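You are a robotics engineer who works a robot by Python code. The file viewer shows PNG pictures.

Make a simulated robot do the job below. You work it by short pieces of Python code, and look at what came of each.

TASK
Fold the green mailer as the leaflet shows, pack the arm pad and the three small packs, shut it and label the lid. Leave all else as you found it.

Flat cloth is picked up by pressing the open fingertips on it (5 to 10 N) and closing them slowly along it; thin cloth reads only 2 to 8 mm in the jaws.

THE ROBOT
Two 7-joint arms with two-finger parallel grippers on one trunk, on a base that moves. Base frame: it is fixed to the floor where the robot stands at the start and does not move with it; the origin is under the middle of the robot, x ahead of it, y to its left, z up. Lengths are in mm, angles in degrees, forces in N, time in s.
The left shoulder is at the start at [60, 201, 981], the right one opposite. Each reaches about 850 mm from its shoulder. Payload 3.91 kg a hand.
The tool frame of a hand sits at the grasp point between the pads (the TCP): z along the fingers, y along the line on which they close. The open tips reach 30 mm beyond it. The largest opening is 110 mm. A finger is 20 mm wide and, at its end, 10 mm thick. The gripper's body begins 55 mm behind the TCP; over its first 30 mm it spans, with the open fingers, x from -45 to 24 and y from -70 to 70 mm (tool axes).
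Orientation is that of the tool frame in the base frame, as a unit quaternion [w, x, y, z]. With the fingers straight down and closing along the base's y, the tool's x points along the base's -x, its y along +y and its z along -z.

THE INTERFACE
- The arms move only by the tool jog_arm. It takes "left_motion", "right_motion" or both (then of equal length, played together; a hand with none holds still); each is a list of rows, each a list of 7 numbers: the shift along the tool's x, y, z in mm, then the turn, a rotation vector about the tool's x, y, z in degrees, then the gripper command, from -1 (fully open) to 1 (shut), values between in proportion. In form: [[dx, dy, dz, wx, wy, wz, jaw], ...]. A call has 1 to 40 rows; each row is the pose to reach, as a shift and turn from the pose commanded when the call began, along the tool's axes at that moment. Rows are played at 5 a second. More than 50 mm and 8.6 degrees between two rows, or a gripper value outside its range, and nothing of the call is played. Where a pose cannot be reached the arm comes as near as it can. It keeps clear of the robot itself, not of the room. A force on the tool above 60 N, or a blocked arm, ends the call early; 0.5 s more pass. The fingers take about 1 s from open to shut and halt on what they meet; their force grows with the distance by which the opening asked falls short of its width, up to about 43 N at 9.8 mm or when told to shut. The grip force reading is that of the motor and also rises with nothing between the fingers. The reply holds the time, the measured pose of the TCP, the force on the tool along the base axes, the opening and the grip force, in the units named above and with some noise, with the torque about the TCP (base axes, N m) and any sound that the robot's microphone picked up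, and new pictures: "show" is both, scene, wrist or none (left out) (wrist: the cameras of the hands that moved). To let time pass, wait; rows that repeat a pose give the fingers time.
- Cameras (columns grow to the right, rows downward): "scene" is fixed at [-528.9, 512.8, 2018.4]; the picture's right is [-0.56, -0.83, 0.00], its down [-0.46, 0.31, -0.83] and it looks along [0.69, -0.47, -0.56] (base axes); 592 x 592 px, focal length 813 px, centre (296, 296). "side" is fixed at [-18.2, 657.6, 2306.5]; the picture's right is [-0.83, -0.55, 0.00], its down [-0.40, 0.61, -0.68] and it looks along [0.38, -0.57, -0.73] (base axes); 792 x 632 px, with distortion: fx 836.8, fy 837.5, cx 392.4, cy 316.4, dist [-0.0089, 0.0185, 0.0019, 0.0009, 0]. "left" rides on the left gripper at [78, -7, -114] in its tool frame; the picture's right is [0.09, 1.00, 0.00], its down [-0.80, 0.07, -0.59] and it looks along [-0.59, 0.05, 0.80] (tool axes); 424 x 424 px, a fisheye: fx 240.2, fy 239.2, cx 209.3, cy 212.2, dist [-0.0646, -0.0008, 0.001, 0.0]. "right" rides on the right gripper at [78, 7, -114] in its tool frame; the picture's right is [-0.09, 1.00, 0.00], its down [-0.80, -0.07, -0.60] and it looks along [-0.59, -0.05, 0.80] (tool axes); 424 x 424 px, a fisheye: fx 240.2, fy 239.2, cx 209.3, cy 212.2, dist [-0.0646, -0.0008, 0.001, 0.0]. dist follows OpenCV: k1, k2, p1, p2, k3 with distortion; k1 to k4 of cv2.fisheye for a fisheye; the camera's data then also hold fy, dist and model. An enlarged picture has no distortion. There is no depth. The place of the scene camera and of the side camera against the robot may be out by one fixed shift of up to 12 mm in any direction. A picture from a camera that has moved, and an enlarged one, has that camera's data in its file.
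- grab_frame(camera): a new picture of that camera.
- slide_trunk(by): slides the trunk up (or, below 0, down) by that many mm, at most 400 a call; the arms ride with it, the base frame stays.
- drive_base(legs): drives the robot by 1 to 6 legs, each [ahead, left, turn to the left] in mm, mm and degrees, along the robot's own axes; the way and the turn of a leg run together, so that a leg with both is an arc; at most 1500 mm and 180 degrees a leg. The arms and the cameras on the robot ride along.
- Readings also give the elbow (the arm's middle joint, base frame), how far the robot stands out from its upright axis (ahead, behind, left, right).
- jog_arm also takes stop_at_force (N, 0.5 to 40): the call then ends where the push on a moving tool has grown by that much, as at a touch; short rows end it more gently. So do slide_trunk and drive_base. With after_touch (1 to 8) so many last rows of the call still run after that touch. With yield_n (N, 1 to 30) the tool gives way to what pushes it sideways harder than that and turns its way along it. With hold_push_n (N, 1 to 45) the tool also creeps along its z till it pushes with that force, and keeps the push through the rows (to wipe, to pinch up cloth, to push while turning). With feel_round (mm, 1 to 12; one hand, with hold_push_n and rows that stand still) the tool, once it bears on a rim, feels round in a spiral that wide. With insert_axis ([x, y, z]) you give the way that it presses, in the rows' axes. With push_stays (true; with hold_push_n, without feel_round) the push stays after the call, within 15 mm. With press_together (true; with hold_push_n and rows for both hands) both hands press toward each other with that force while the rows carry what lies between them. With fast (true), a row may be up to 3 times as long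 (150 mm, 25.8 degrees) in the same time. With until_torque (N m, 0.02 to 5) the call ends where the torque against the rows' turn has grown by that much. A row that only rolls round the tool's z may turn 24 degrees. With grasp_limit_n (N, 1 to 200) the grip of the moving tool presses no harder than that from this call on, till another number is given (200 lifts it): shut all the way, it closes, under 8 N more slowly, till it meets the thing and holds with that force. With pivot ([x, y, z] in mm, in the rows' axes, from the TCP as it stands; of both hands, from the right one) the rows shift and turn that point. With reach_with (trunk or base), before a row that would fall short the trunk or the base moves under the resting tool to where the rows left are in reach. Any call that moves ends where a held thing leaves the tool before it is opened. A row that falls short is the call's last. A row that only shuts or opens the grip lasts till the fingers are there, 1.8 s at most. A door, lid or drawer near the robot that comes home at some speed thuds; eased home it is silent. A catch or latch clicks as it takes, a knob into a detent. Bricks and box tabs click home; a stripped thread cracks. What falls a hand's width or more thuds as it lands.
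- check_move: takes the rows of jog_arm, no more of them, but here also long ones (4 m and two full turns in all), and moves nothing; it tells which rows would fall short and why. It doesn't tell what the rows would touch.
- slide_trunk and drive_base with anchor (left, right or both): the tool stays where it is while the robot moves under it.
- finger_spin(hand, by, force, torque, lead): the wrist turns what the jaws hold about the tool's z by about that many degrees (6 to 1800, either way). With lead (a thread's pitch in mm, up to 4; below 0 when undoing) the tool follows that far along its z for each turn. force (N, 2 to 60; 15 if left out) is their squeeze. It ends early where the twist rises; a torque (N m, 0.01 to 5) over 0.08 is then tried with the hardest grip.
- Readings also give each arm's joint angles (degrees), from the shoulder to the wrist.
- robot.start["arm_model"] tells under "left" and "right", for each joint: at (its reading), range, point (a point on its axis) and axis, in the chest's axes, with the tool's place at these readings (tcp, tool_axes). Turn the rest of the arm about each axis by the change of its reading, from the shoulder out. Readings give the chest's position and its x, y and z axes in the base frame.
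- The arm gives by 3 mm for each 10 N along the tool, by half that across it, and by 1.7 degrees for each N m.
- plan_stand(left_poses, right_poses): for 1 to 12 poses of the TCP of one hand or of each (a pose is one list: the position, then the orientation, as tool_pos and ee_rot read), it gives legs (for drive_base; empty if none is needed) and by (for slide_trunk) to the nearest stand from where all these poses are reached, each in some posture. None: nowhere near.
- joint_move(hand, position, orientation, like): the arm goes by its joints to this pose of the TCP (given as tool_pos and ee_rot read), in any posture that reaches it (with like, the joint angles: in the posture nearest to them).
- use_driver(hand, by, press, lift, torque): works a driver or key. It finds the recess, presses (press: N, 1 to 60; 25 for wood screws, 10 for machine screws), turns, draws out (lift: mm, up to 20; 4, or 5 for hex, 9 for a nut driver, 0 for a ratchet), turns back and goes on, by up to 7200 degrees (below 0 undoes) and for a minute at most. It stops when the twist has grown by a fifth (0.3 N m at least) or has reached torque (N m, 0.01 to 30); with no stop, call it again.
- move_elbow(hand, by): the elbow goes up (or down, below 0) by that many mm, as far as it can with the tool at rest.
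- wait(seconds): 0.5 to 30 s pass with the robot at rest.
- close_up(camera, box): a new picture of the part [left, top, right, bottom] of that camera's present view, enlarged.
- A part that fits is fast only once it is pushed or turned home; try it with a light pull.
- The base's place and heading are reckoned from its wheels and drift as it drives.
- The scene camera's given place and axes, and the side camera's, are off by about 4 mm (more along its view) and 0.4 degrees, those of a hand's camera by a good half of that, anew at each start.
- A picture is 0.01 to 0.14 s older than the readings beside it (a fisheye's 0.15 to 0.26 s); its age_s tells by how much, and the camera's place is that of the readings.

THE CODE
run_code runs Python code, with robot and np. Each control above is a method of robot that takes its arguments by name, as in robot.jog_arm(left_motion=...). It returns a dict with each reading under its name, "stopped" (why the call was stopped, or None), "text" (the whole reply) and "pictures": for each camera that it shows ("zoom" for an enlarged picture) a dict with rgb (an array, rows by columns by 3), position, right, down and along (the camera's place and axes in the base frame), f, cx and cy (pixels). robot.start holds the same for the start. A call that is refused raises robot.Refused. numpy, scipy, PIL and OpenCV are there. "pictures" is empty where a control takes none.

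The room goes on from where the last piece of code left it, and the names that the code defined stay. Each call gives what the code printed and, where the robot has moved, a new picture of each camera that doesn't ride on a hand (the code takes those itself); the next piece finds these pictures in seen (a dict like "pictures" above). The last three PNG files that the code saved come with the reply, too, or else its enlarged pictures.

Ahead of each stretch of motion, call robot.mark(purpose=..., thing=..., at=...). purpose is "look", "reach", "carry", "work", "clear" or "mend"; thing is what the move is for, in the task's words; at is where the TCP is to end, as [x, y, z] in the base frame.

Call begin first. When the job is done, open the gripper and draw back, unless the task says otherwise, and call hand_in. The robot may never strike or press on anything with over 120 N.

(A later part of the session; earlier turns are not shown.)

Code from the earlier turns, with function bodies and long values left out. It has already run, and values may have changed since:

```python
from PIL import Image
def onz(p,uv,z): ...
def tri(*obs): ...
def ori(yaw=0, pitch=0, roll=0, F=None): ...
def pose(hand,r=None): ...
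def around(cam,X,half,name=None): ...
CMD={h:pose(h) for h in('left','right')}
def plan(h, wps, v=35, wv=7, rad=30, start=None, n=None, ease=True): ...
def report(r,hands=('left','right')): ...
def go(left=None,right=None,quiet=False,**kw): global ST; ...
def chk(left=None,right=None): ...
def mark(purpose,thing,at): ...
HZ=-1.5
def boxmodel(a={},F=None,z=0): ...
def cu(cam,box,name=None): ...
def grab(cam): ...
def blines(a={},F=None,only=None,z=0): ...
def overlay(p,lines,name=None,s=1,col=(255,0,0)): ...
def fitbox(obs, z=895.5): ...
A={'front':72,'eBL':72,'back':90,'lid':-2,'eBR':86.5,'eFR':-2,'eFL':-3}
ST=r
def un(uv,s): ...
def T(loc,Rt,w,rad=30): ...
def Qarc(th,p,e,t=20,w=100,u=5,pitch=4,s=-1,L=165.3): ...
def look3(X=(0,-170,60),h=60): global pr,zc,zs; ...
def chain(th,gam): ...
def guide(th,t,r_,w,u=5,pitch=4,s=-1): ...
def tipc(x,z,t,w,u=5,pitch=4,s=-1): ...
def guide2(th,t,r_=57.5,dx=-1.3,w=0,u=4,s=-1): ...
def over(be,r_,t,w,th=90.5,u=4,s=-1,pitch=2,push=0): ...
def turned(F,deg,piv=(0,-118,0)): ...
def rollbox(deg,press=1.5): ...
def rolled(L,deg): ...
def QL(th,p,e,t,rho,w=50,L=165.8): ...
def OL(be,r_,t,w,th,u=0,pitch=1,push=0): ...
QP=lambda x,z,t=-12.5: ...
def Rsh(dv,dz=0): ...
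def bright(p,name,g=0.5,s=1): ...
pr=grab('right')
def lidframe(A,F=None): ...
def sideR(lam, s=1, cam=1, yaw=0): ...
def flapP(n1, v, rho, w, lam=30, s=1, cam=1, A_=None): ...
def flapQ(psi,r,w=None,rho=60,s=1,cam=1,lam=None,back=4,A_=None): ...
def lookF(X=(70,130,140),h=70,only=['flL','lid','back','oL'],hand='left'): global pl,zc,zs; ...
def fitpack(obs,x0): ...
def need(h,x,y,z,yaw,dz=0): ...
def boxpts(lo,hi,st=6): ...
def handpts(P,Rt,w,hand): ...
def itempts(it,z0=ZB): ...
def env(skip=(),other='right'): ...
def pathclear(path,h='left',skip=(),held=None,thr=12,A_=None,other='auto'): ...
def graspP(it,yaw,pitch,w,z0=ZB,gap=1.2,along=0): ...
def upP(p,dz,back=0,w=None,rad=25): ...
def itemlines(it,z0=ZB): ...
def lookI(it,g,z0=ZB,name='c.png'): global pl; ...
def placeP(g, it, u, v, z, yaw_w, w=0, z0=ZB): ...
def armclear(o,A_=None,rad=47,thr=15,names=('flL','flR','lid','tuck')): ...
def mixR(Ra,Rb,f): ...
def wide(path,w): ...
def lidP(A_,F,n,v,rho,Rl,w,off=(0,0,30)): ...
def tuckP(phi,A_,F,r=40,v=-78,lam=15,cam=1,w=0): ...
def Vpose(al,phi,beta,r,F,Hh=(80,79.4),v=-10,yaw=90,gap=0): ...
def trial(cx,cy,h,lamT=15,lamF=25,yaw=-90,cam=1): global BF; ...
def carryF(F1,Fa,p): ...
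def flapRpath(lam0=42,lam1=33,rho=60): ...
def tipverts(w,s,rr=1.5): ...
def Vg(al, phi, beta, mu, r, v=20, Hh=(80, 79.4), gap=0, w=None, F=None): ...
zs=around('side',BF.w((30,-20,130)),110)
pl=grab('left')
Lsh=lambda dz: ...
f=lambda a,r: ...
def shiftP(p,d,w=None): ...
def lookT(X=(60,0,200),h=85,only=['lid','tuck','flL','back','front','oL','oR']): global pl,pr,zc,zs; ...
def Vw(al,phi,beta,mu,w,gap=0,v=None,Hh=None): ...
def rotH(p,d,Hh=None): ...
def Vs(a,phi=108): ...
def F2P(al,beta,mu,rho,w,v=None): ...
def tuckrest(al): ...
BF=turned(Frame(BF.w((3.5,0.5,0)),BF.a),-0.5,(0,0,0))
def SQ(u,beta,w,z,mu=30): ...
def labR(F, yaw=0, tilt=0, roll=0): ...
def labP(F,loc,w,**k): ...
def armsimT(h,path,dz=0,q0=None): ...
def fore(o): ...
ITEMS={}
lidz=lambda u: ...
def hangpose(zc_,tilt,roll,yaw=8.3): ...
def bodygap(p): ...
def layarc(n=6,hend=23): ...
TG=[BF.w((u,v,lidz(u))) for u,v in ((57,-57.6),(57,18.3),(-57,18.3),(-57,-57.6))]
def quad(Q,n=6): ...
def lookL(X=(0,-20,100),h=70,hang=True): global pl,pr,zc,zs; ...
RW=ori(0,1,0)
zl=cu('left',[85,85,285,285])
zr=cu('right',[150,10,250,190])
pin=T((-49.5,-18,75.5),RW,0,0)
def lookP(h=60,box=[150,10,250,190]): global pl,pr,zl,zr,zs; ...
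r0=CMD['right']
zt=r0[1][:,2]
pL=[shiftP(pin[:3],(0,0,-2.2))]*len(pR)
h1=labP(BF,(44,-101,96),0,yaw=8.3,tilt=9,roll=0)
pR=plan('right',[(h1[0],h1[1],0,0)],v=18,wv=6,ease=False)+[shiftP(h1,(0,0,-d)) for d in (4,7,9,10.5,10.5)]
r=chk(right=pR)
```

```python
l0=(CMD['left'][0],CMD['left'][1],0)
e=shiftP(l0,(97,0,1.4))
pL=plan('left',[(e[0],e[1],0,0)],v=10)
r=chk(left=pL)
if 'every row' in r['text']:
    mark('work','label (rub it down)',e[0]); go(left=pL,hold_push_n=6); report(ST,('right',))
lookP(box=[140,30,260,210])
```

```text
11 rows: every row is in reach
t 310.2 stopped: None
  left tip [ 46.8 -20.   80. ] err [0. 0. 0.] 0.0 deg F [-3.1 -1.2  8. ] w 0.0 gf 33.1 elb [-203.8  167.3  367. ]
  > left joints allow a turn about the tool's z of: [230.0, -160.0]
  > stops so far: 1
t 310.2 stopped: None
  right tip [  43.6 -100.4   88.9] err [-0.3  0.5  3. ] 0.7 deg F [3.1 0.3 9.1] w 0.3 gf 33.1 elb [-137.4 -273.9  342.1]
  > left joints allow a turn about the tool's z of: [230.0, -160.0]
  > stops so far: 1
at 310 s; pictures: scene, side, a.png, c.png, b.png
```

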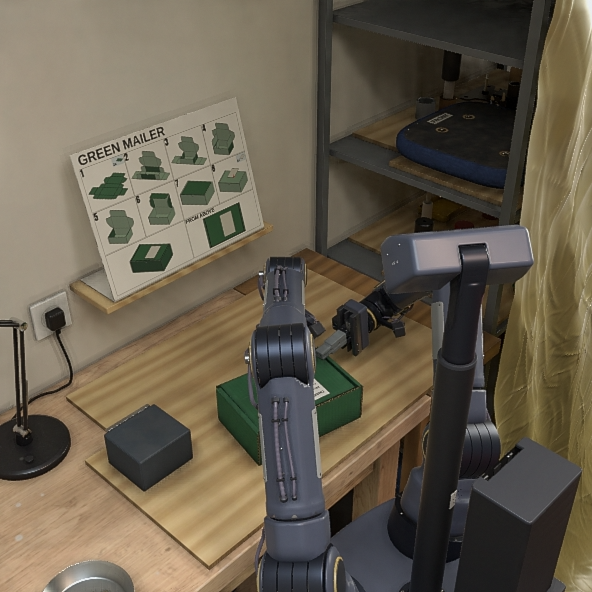

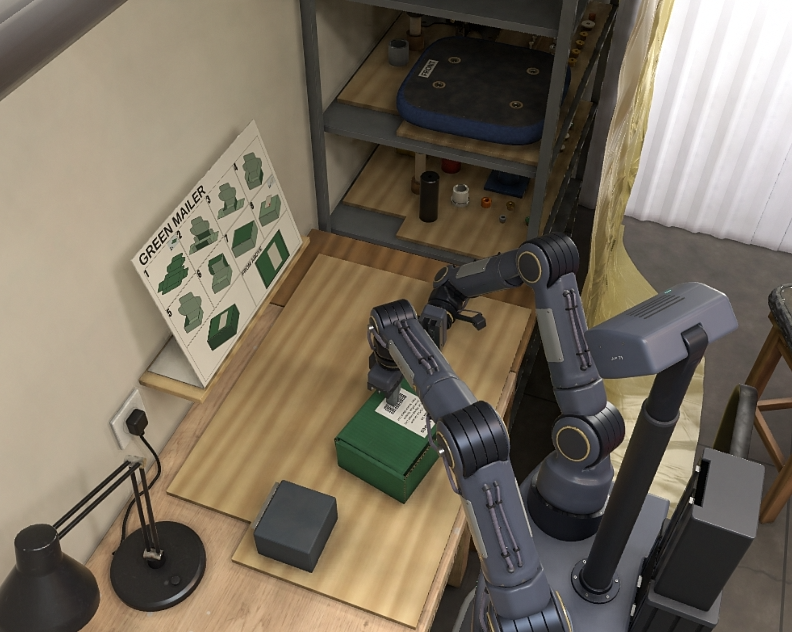

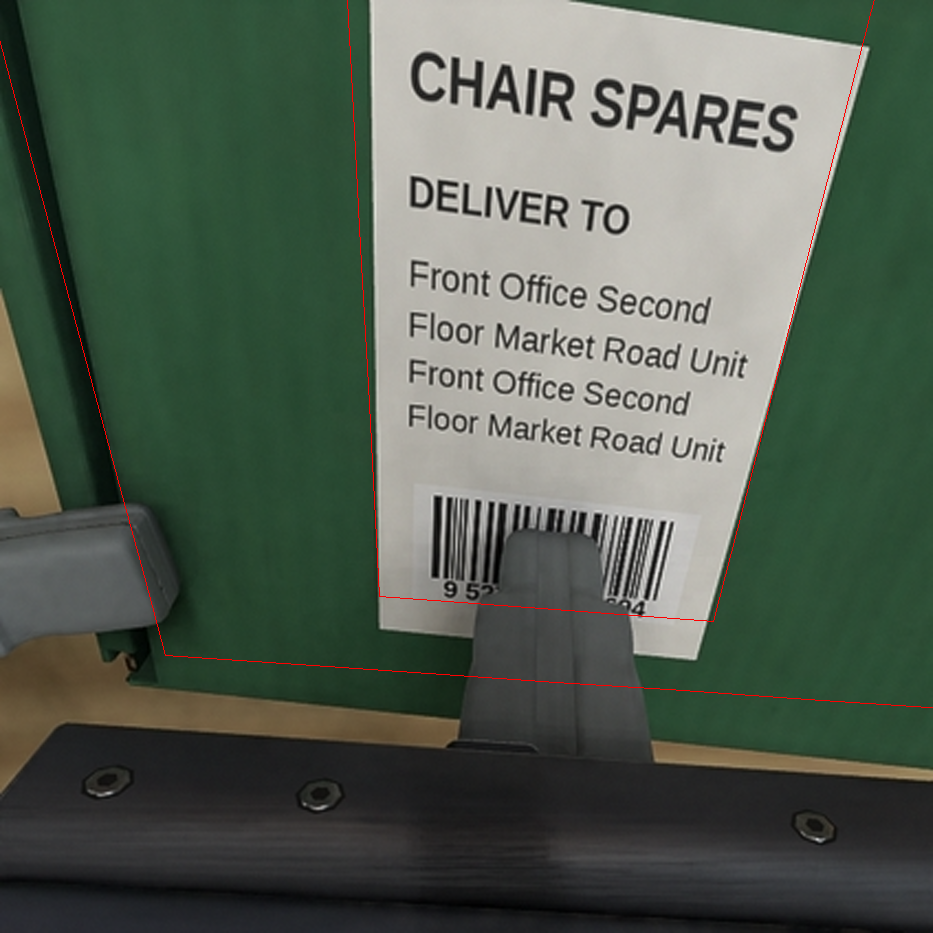

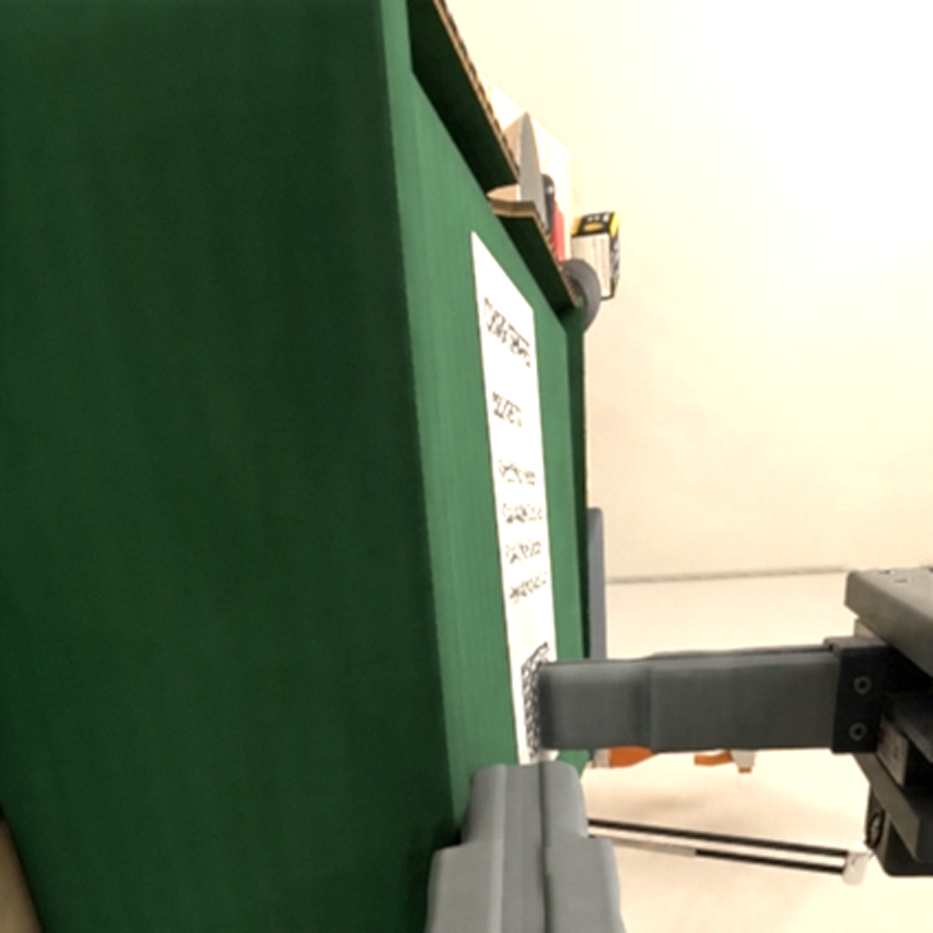

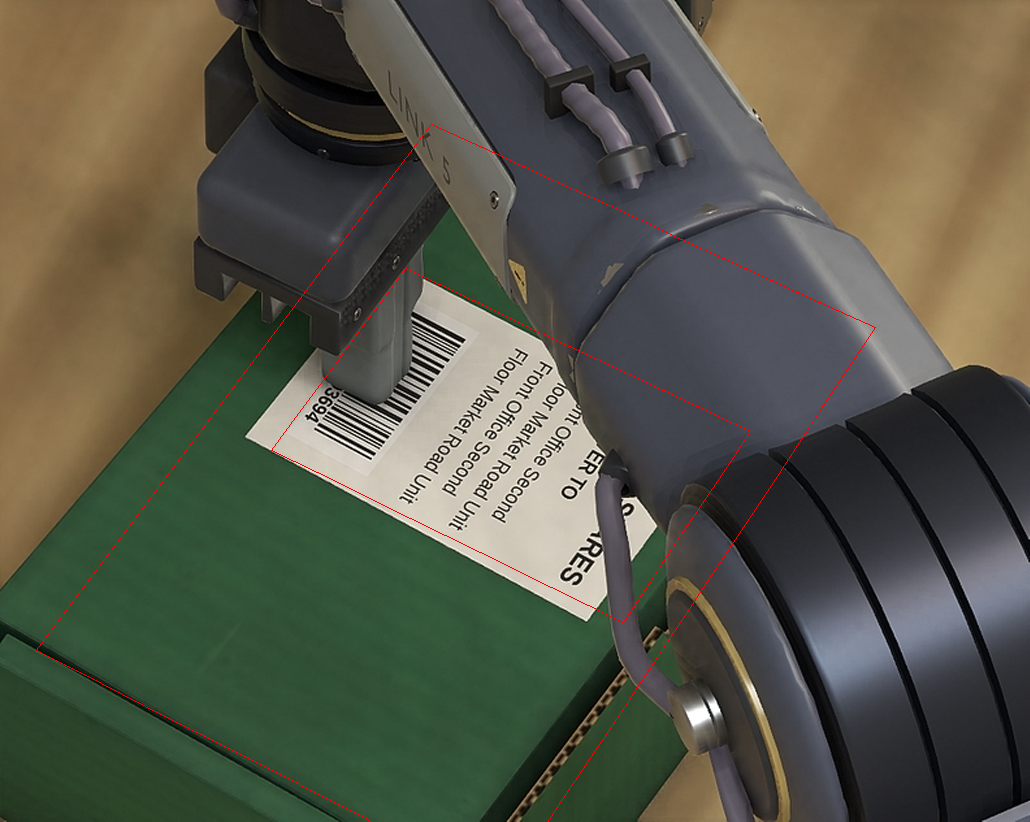

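```python
print(A,HZ)
zs=around('side',BF.w((0,0,60)),75); Image.fromarray(zs['rgb']).resize((int(zs['rgb'].shape[1]*1.4),int(zs['rgb'].shape[0]*1.4)),Image.BICUBIC).save('b.png')
zc=around('scene',BF.w((0,0,60)),85); overlay(zc,blines(A,z=HZ,only=['lid','front','oL','oR']),'a.png',1.7)
pl=grab('left'); overlay(pl,blines(A,z=HZ,only=['lid','front','oL','oR']),'c.png',2.4)
```

```text
{'front': 90, 'eBL': 88, 'back': 88.7, 'lid': 92, 'eBR': 90, 'eFR': 90, 'eFL': 90, 'oR': 90, 'sR': 85, 'iR': 95, 'oL': 90, 'sL': 85, 'iL': 95, 'flL': 90, 'flR': 102, 'tuck': 88} -1.5
at 310 s; pictures: b.png, a.png, c.png
```

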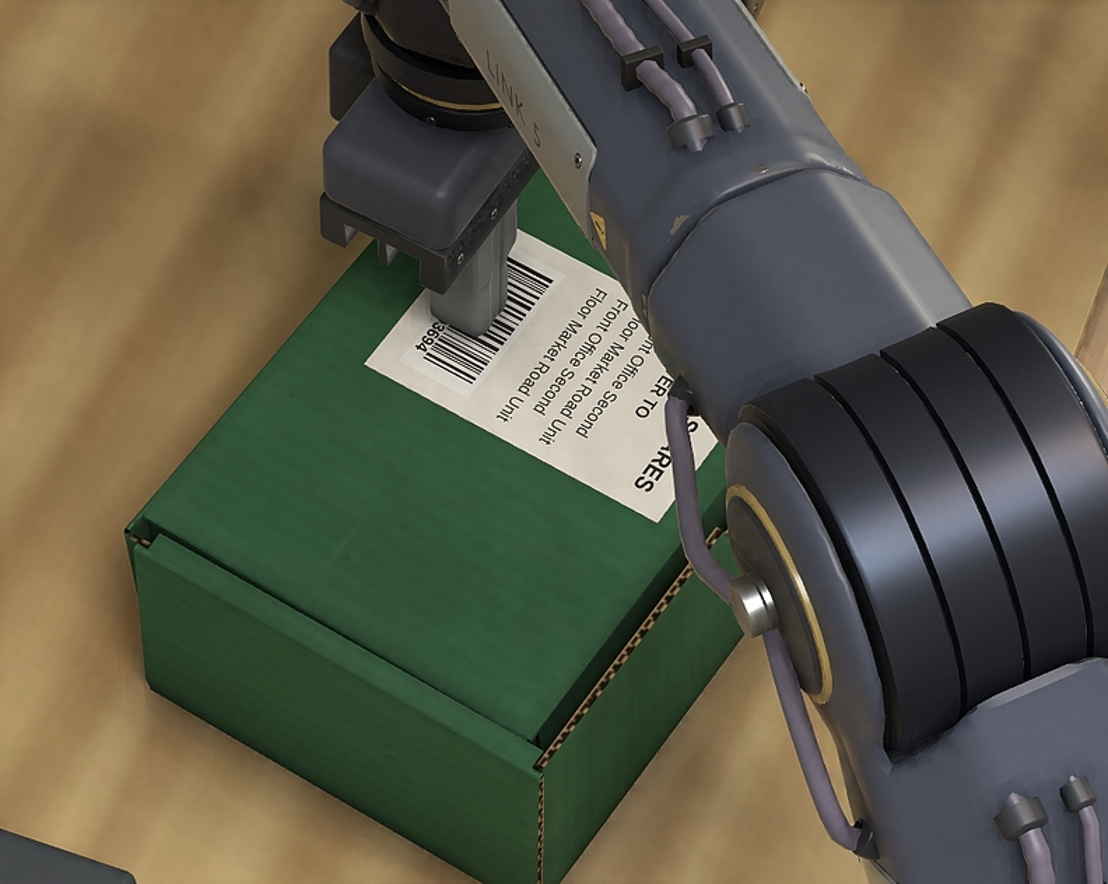

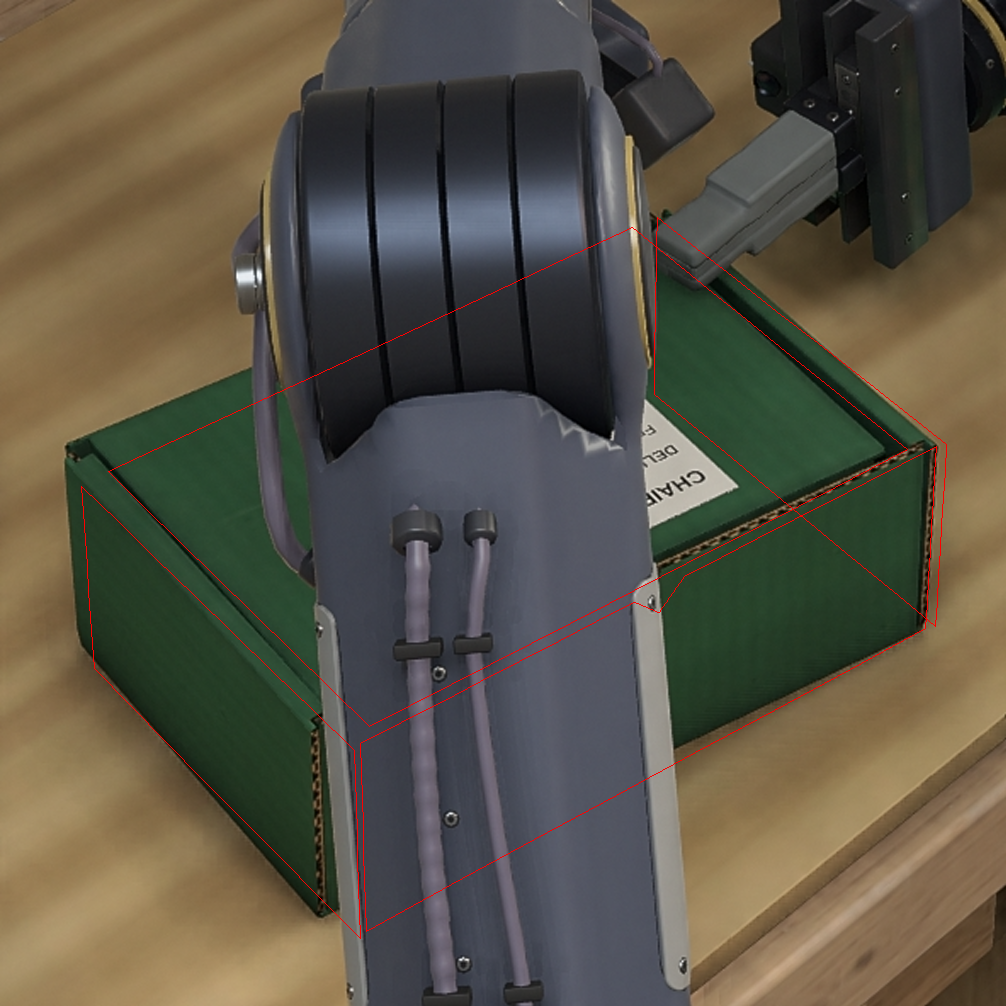

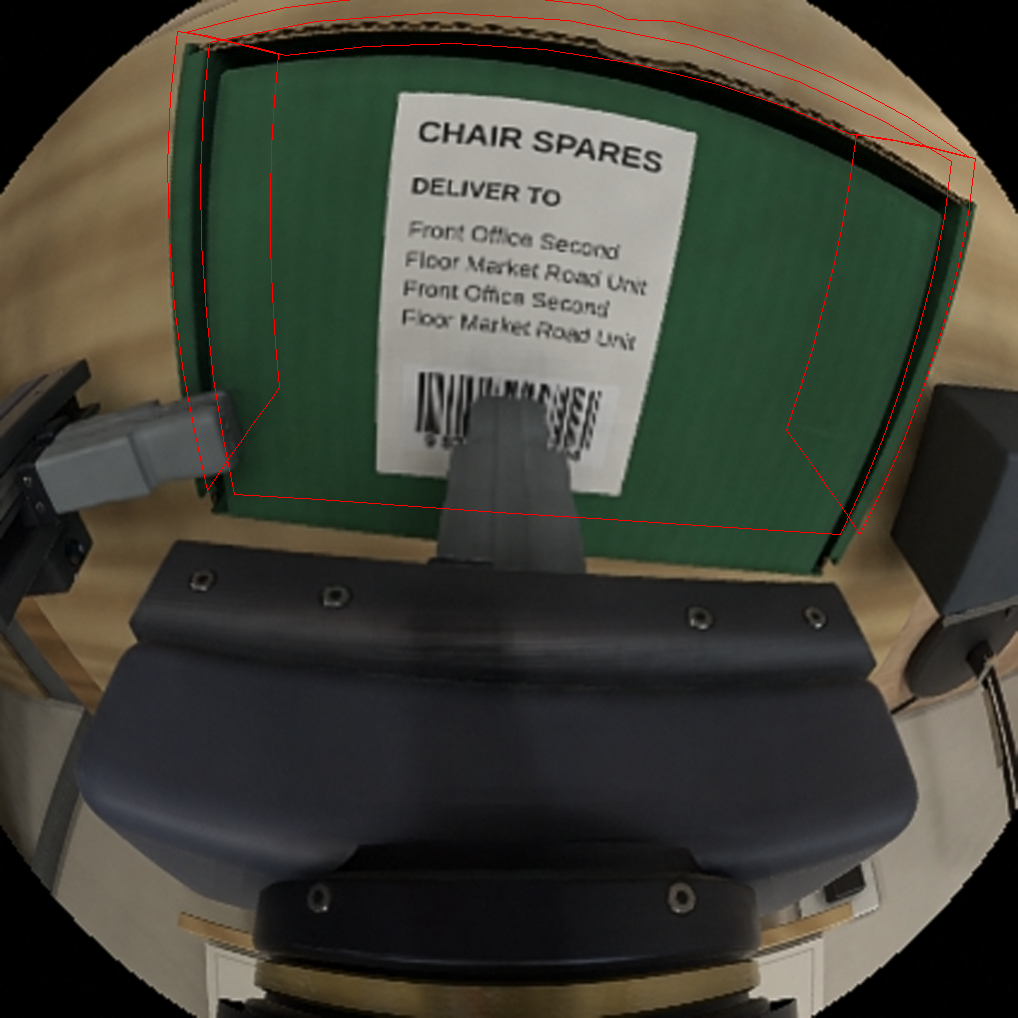

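```python
C={}
C['farL']=tri((zs,un((365,365),1.4)),(pl,un((620,495),2.4)))
C['nearL']=tri((zs,un((657,522),1.4)),(pl,un((697,133),2.4)))
C['nearR']=tri((zc,un((738,487),1.7)),(pl,un((400,93),2.4)))
for k,(X,e) in C.items(): print(k,BF.l(X),e)
print('farR',BF.l(onz(pl,un((377,471),2.4),BF.o[2]+79.5)))
BF0=BF
M=boxmodel(A,z=HZ); print({k:np.round([BF.l(x) for x in M[k]],1).tolist() for k in ('oL','oR','lid')})
```

```text
farL [67.  17.  79.4] [1. 1.]
nearL [-45.4  20.4  73.8] [0.9 0.9]
nearR [-46.8 -55.7  72.9] [0.5 0.5]
farR [ 65.5 -58.3  79.5]
{'oL': [[-77.7, 120.3, -1.5], [77.7, 120.3, -1.5], [77.7, 120.3, 79.2], [-77.7, 120.3, 79.2]], 'oR': [[-77.7, -120.3, -1.5], [77.7, -120.3, -1.5], [77.7, -120.3, 79.2], [-77.7, -120.3, 79.2]], 'lid': [[78.1, -109.5, 79.5], [78.1, 109.5, 79.5], [-70.6, 109.5, 77.7], [-70.6, -109.5, 77.7]]}
at 310 s; pictures: none, as the robot has not moved
```

```python
BF=fitbox([(zc,(321,916),1.7,(-77.7,121.7,-2.5)),(zc,(925,628),1.7,(-77.7,-121.7,-2.5)),(zc,(80,650),1.7,(77.7,121.7,-2.5)),(zs,(150,688),1.4,(77.7,121.7,-2.5)),(zs,(542,772),1.4,(-77.7,121.7,79.5)),(zs,(134,547),1.4,(77.7,121.7,79.5))])
for k,(X,e) in C.items(): print(k,BF.l(X))
print('lid FL',BF.l(tri((zs,un((536,744),1.4)),(pl,un((941,215),2.4)))[0]),'lid FR',BF.l(tri((zc,un((885,455),1.7)),(pl,un((222,72),2.4)))[0]))
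print('back top L',BF.l(tri((zs,un((126,531),1.4)),(zc,un((66,447),1.7)))[0]))
A2=dict(A,back=86,lid=96)
zr=cu('right',[150,10,250,130]); overlay(zr,blines(A2,z=HZ,only=['lid','front']),'c.png',2.2)
overlay(zs,blines(A2,z=HZ,only=['lid','front','back','oL']),'b.png',1.4)
overlay(pl,blines(A2,z=HZ,only=['lid','front','oL','oR']),'a.png',2.4)
print(np.round([BF.l(x) for x in boxmodel(A2,z=HZ)['lid']],1), np.round([BF.l(x) for x in boxmodel(A2,z=HZ)['tuck']],1))
```

```text
fit [496.4, -170.11, 0.33] res [ 0.7  1.2  0.3 -0.7 -0.3 -2.1 -0.9 -0.1  0.1  1.2  0.4  0.1] shift [ 8.8 -0.8  0. ]
farL [57.4 20.5 79.4]
nearL [-55.1  18.5  73.8]
nearR [-52.8 -57.5  72.9]
lid FL [-65.8 109.9  72.4] lid FR [ -64.4 -110.8   69.6]
back top L [ 84.3 117.8  78.4]
[[  82.  -109.5   79.3]
 [  82.   109.5   79.3]
 [ -66.7  109.5   74.1]
 [ -66.7 -109.5   74.1]] [[ -66.7 -104.5   74.1]
 [ -66.7  104.5   74.1]
 [ -66.7  104.5   20.1]
 [ -66.7   98.     5.1]
 [ -66.7   84.    -0.9]
 [ -66.7  -84.    -0.9]
 [ -66.7  -98.     5.1]
 [ -66.7 -104.5   20.1]]
at 310 s; pictures: c.png, b.png, a.png
```

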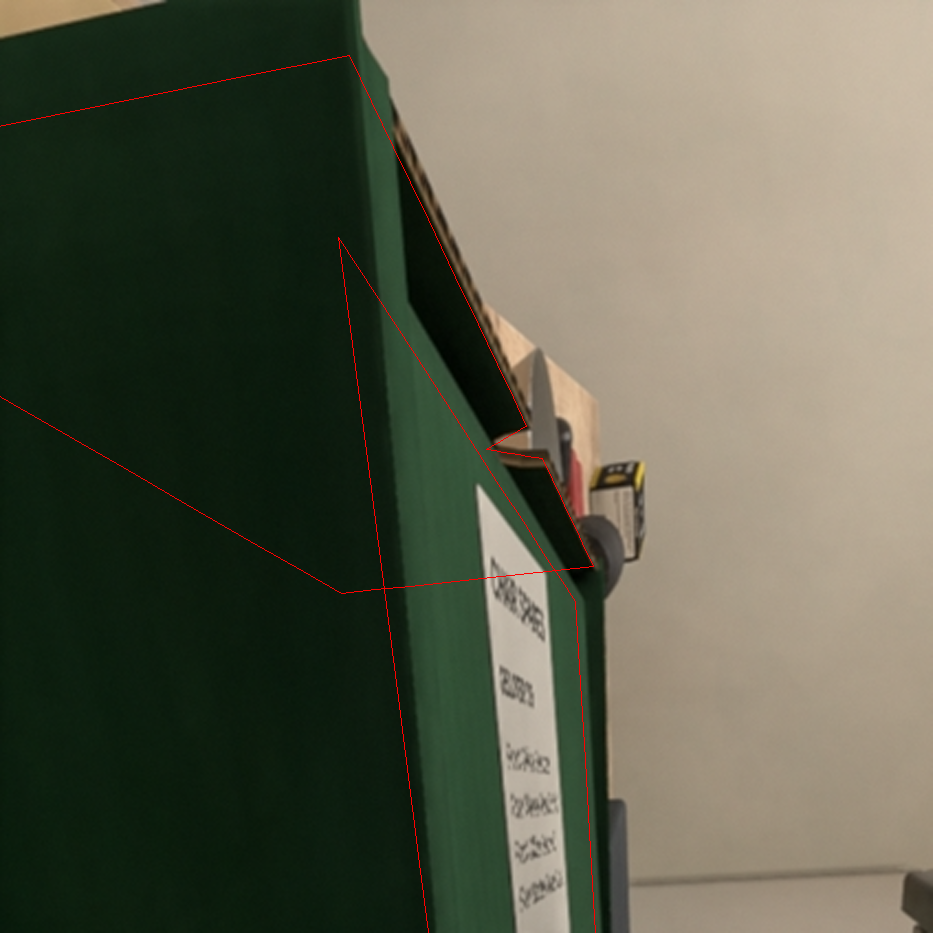

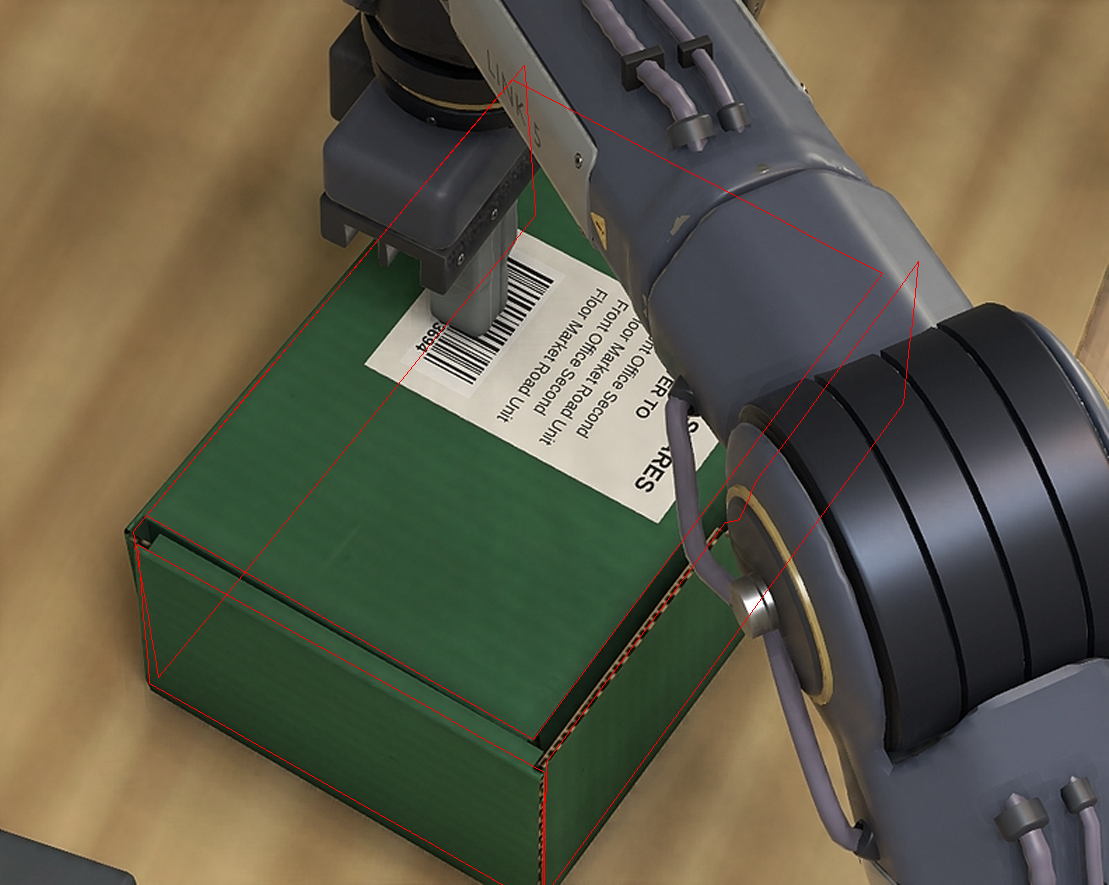

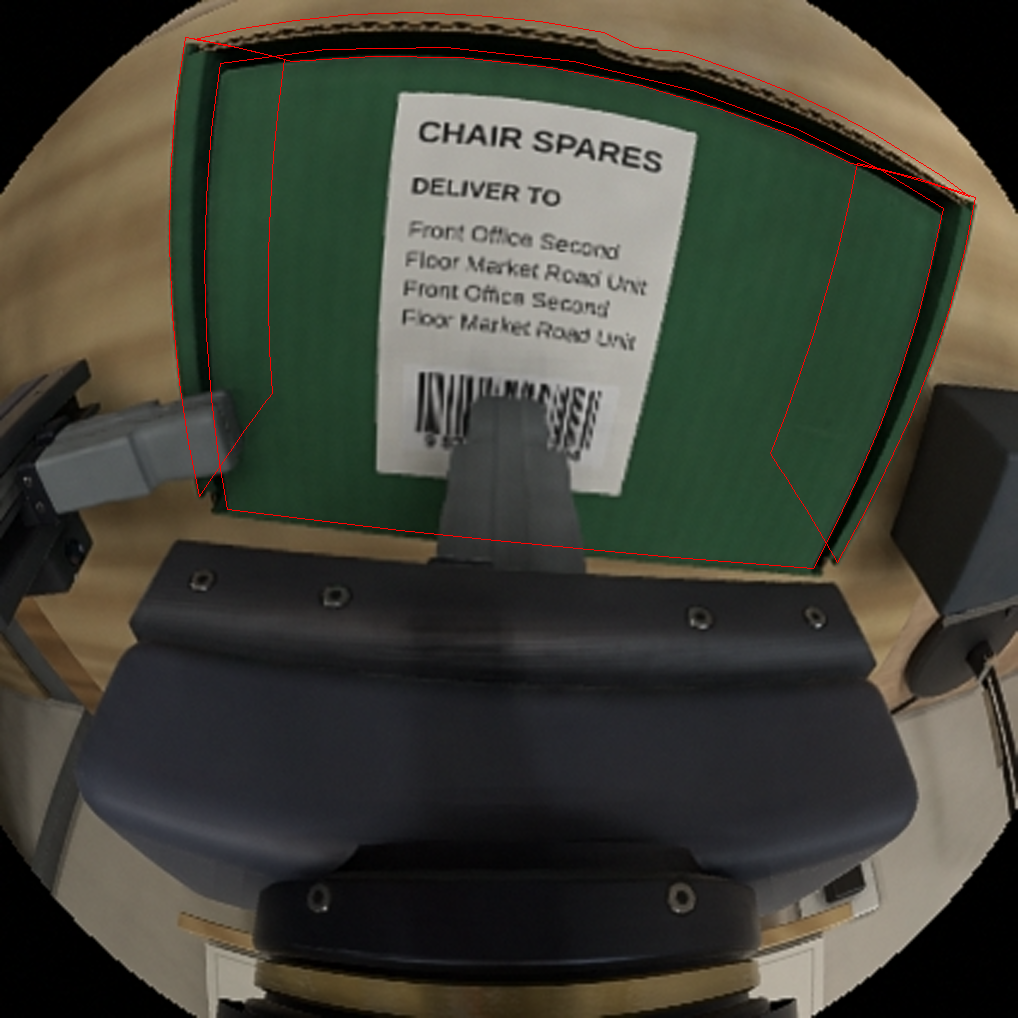

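```python
print([BF.l(onz(zs,un(uv,1.4),BF.o[2]+z_)) for uv,z_ in (((365,365),80),((657,522),77.3))], BF.l(onz(zc,un((738,487),1.7),BF.o[2]+77.3)))
P,Rt=pose('left'); t_=BF.l(P+30*Rt[:,2]); print(t_)
RW=ori(0,1.2,0)
zl_=lambda u: t_[2]+(u-t_[0])*0.028
pL=plan('left',[T((48,-26,zl_(48)),RW,0,6),T((48,-46.5,zl_(48)),RW,0,6),T((-52,-46.5,zl_(-52)),RW,0,0)],v=10)
r=chk(left=pL); pathclear(pL[::3],'left',thr=20,skip=tuple(ITEMS))
```

```text
[array([56. , 21.4, 80. ]), array([-57.1,  20.3,  77.3])] [-57.  -55.   77.3]
[ 38.9 -17.4  80. ]
15 rows: every row is in reach
  0 [ 42.4 -20.7  80.1] ['lid:tip- -0,tip+ -0']
  1 [ 46.3 -45.2  80.2] ['lid:tip+ -0,tip- -0']
  2 [ 19.2 -46.5  79.4] ['lid:tip+ -1,tip- -1']
  3 [ -9.3 -46.5  78.7] ['lid:tip- -1,tip+ -1']
  4 [-37.8 -46.5  77.9] ['lid:tip+ -2,tip- -2']
at 310 s; pictures: scene, side
```

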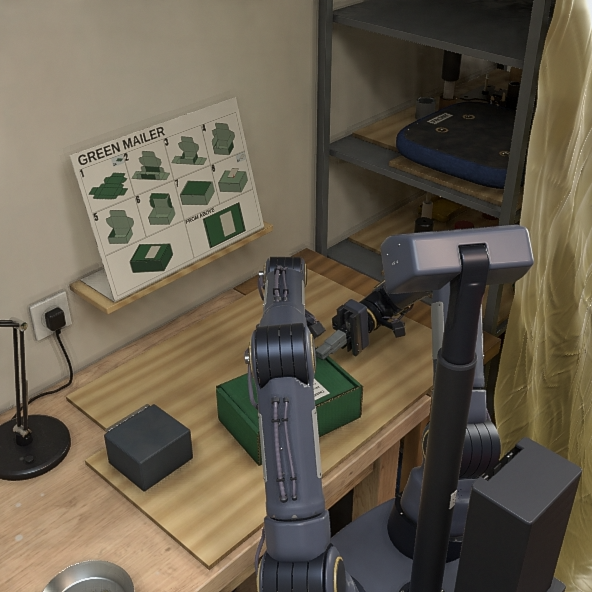

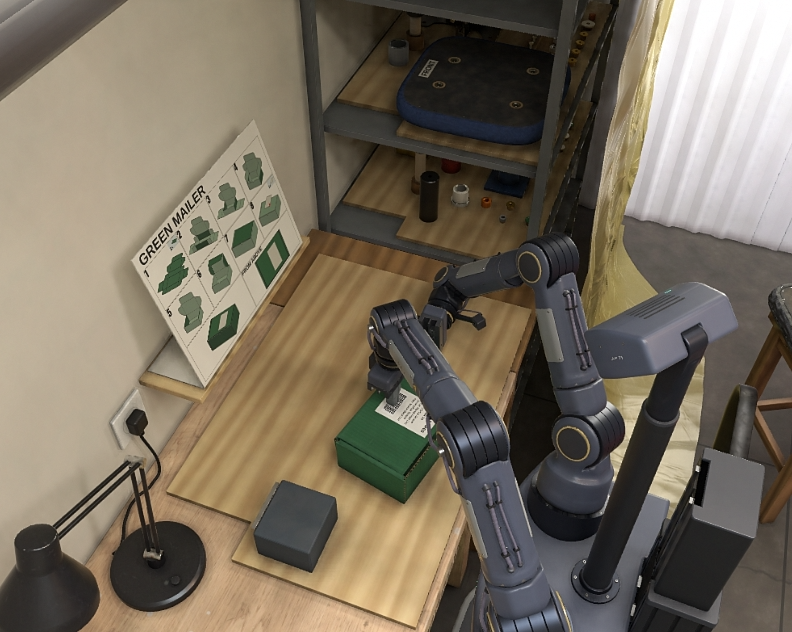

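```python
pL=plan('left',[T((46,-25,zl_(46)),RW,0,6),T((46,-45.5,zl_(46)),RW,0,5),T((-54,-44.5,zl_(-54)),RW,0,0)],v=10)
mark('work','label (rub it down)',pL[-1][0]); go(left=pL,hold_push_n=6); report(ST,('right',))
def lookQ(AA=None):
    global pl,zs,zc,zr
    AA=AA or A
    zs=around('side',BF.w((0,0,50)),80); overlay(zs,blines(AA,z=HZ,only=['lid','front','oL']),'b.png',1.4)
    pl=grab('left'); overlay(pl,blines(AA,z=HZ,only=['lid','front']),'a.png',2.4)
    zr=cu('right',[140,10,260,210]); bright(zr,'c.png',0.9,2.2)
lookQ()
```

```text
t 313.7 stopped: None
  left tip [-51.6 -43.6  77. ] err [0. 0. 0.] 0.0 deg F [3.4 0.1 7.2] w 0.0 gf 33.6 elb [-274.8  171.4  397.3]
  > left joints allow a turn about the tool's z of: [250.0, -150.0]
  > stops so far: 1
t 313.7 stopped: None
  right tip [ 38.5 -97.2  87.6] err [-1.2  1.2  1.7] 0.9 deg F [-1.5 -0.6  9.8] w 0.3 gf 32.9 elb [-134.2 -278.1  342.2]
  > left joints allow a turn about the tool's z of: [250.0, -150.0]
  > stops so far: 1
at 314 s; pictures: scene, side, b.png, a.png, c.png
```

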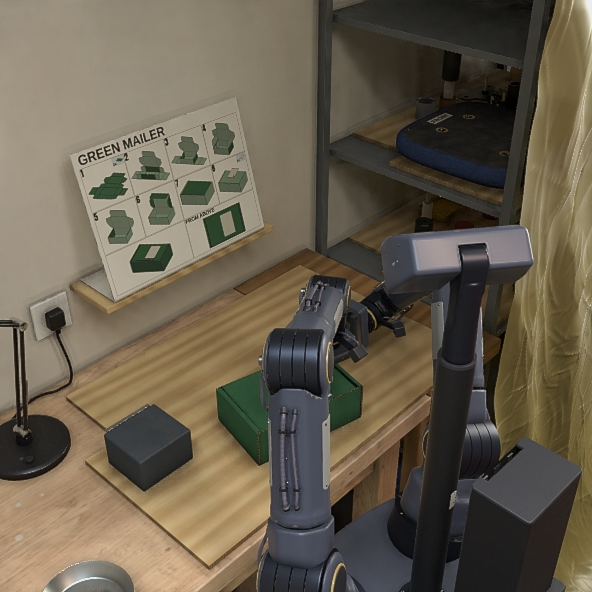

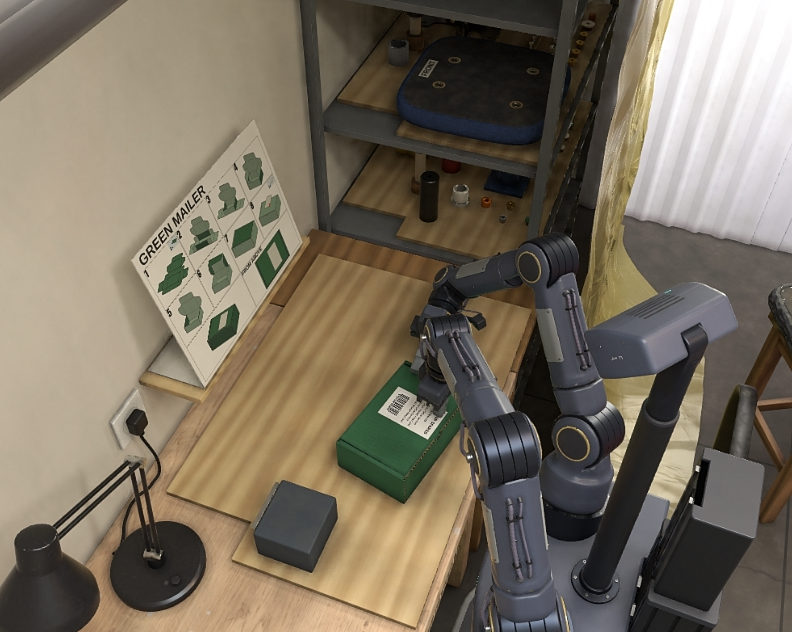

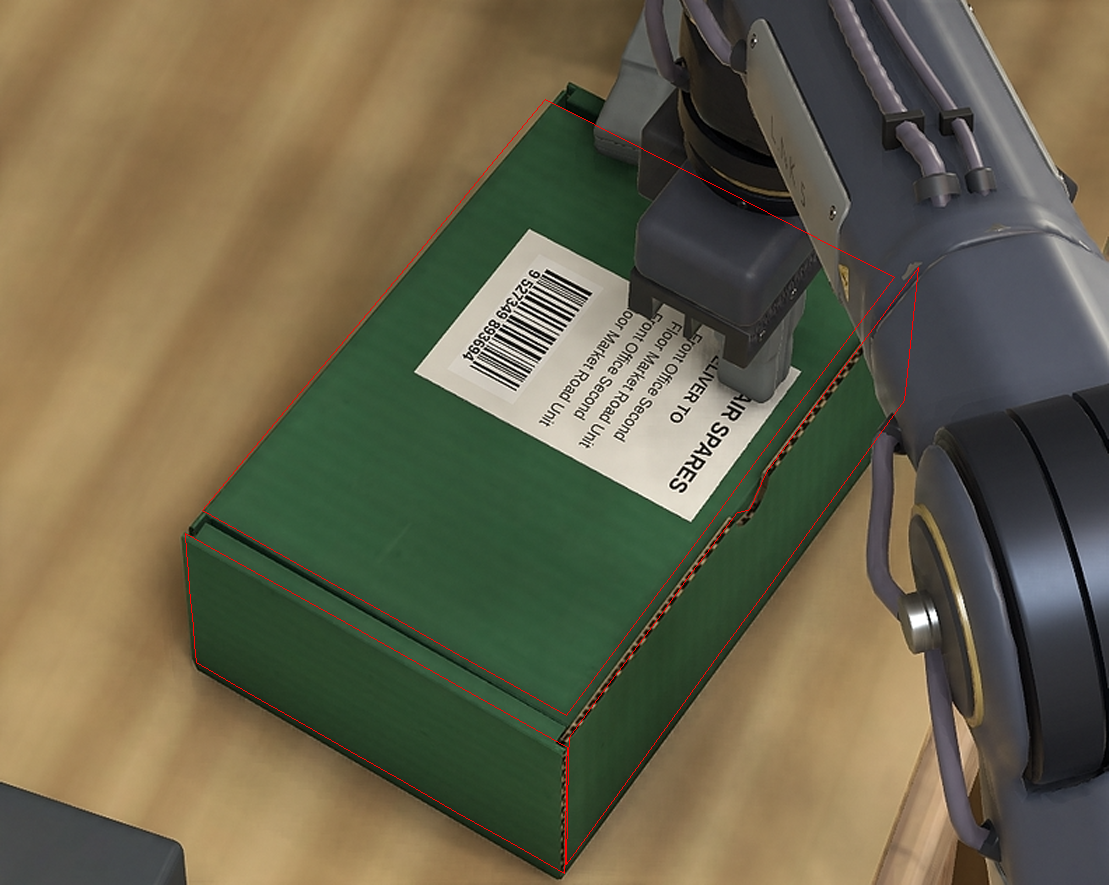

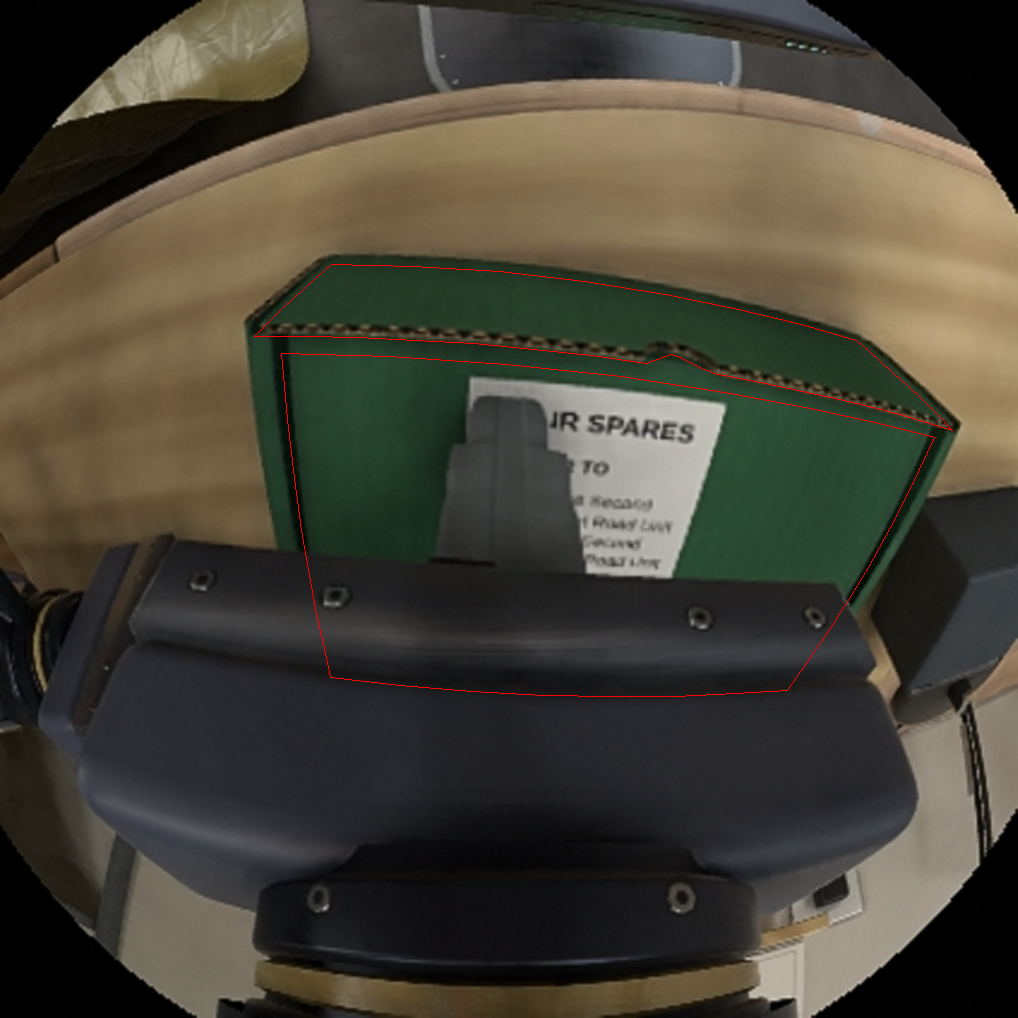

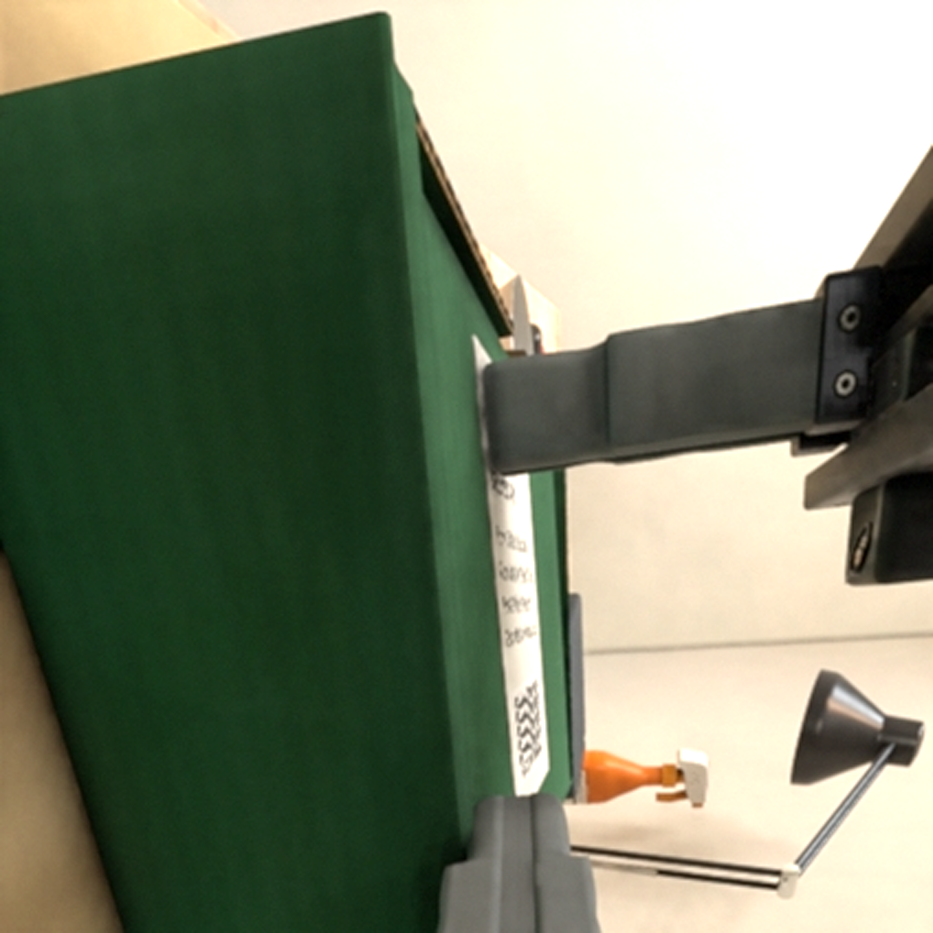

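```python
LC=[BF.l(onz(zs,un(uv,1.4),BF.o[2]+z_)) for uv,z_ in (((529,229),80),((415,372),80),((692,521),77.3),((800,372),77.3))]; print(LC)
uf=LC[1][0]-9; vl=LC[1][1]-11.5; un_=LC[2][0]+8
zl_=lambda u: 77+(u+51.6)*0.033
pL=plan('left',[T((-46,-41,92),RW,0,14),T((uf-3,vl-16,96),RW,0,14),T((uf+2,vl-14,zl_(uf)+5),RW,0,0)],v=26)+[T((uf+2,vl-14,zl_(uf)+1),RW,0)[:3]]
r0=(CMD['right'][0],CMD['right'][1],0)
pR=[shiftP(r0,(0,0,-1.5*min(1,(i+1)/4))) for i in range(len(pL))]
r=chk(left=pL,right=pR)
if 'every row' in r['text']:
    mark('reach','label (its far left corner)',pL[-1][0]); go(left=pL,right=pR)
    p2=plan('left',[T((uf+2,vl,zl_(uf)+1),RW,0,4),T((un_-1,vl,zl_(un_)+1),RW,0,0)],v=10)
    mark('work','label (rub it down)',p2[-1][0]); go(left=p2,hold_push_n=6); report(ST,('right',))
lookQ()
```

```text
[array([ 50.3, -54.7,  80. ]), array([49.3, 21. , 80. ]), array([-64.7,  20. ,  77.3]), array([-63.6, -54.9,  77.3])]
7 rows: every row is in reach
t 315.3 stopped: None
  left tip [40.7 -5.3 79.3] err [-1.5 -0.9 -1.7] 0.4 deg F [-0.6 -0.1  2.6] w 0.0 gf 33.1 elb [-220.4  164.8  366.9]
  right tip [ 38.5 -97.3  87.5] err [-1.2  1.1  3. ] 1.1 deg F [-0.2  0.2 12.4] w 0.3 gf 32.8 elb [-134.2 -278.1  342.2]
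  > left joints allow a turn about the tool's z of: [230.0, -170.0]
  > right joints allow a turn about the tool's z of: [230.0, -130.0]
  > stops so far: 1
t 318.3 stopped: None
  left tip [-57.9   9.   75.7] err [0. 0. 0.] 0.0 deg F [1.9 1.  5.6] w 0.0 gf 33.2 elb [-287.7  208.   405.3]
  > left joints allow a turn about the tool's z of: [250.0, -150.0]
  > stops so far: 1
t 318.3 stopped: None
  right tip [ 38.3 -97.2  87.4] err [-1.4  1.2  2.9] 1.0 deg F [-2.3 -1.4 13.4] w 0.3 gf 33.4 elb [-133.4 -279.8  343.1]
  > left joints allow a turn about the tool's z of: [250.0, -150.0]
  > stops so far: 1
at 318 s; pictures: scene, side, b.png, a.png, c.png
```

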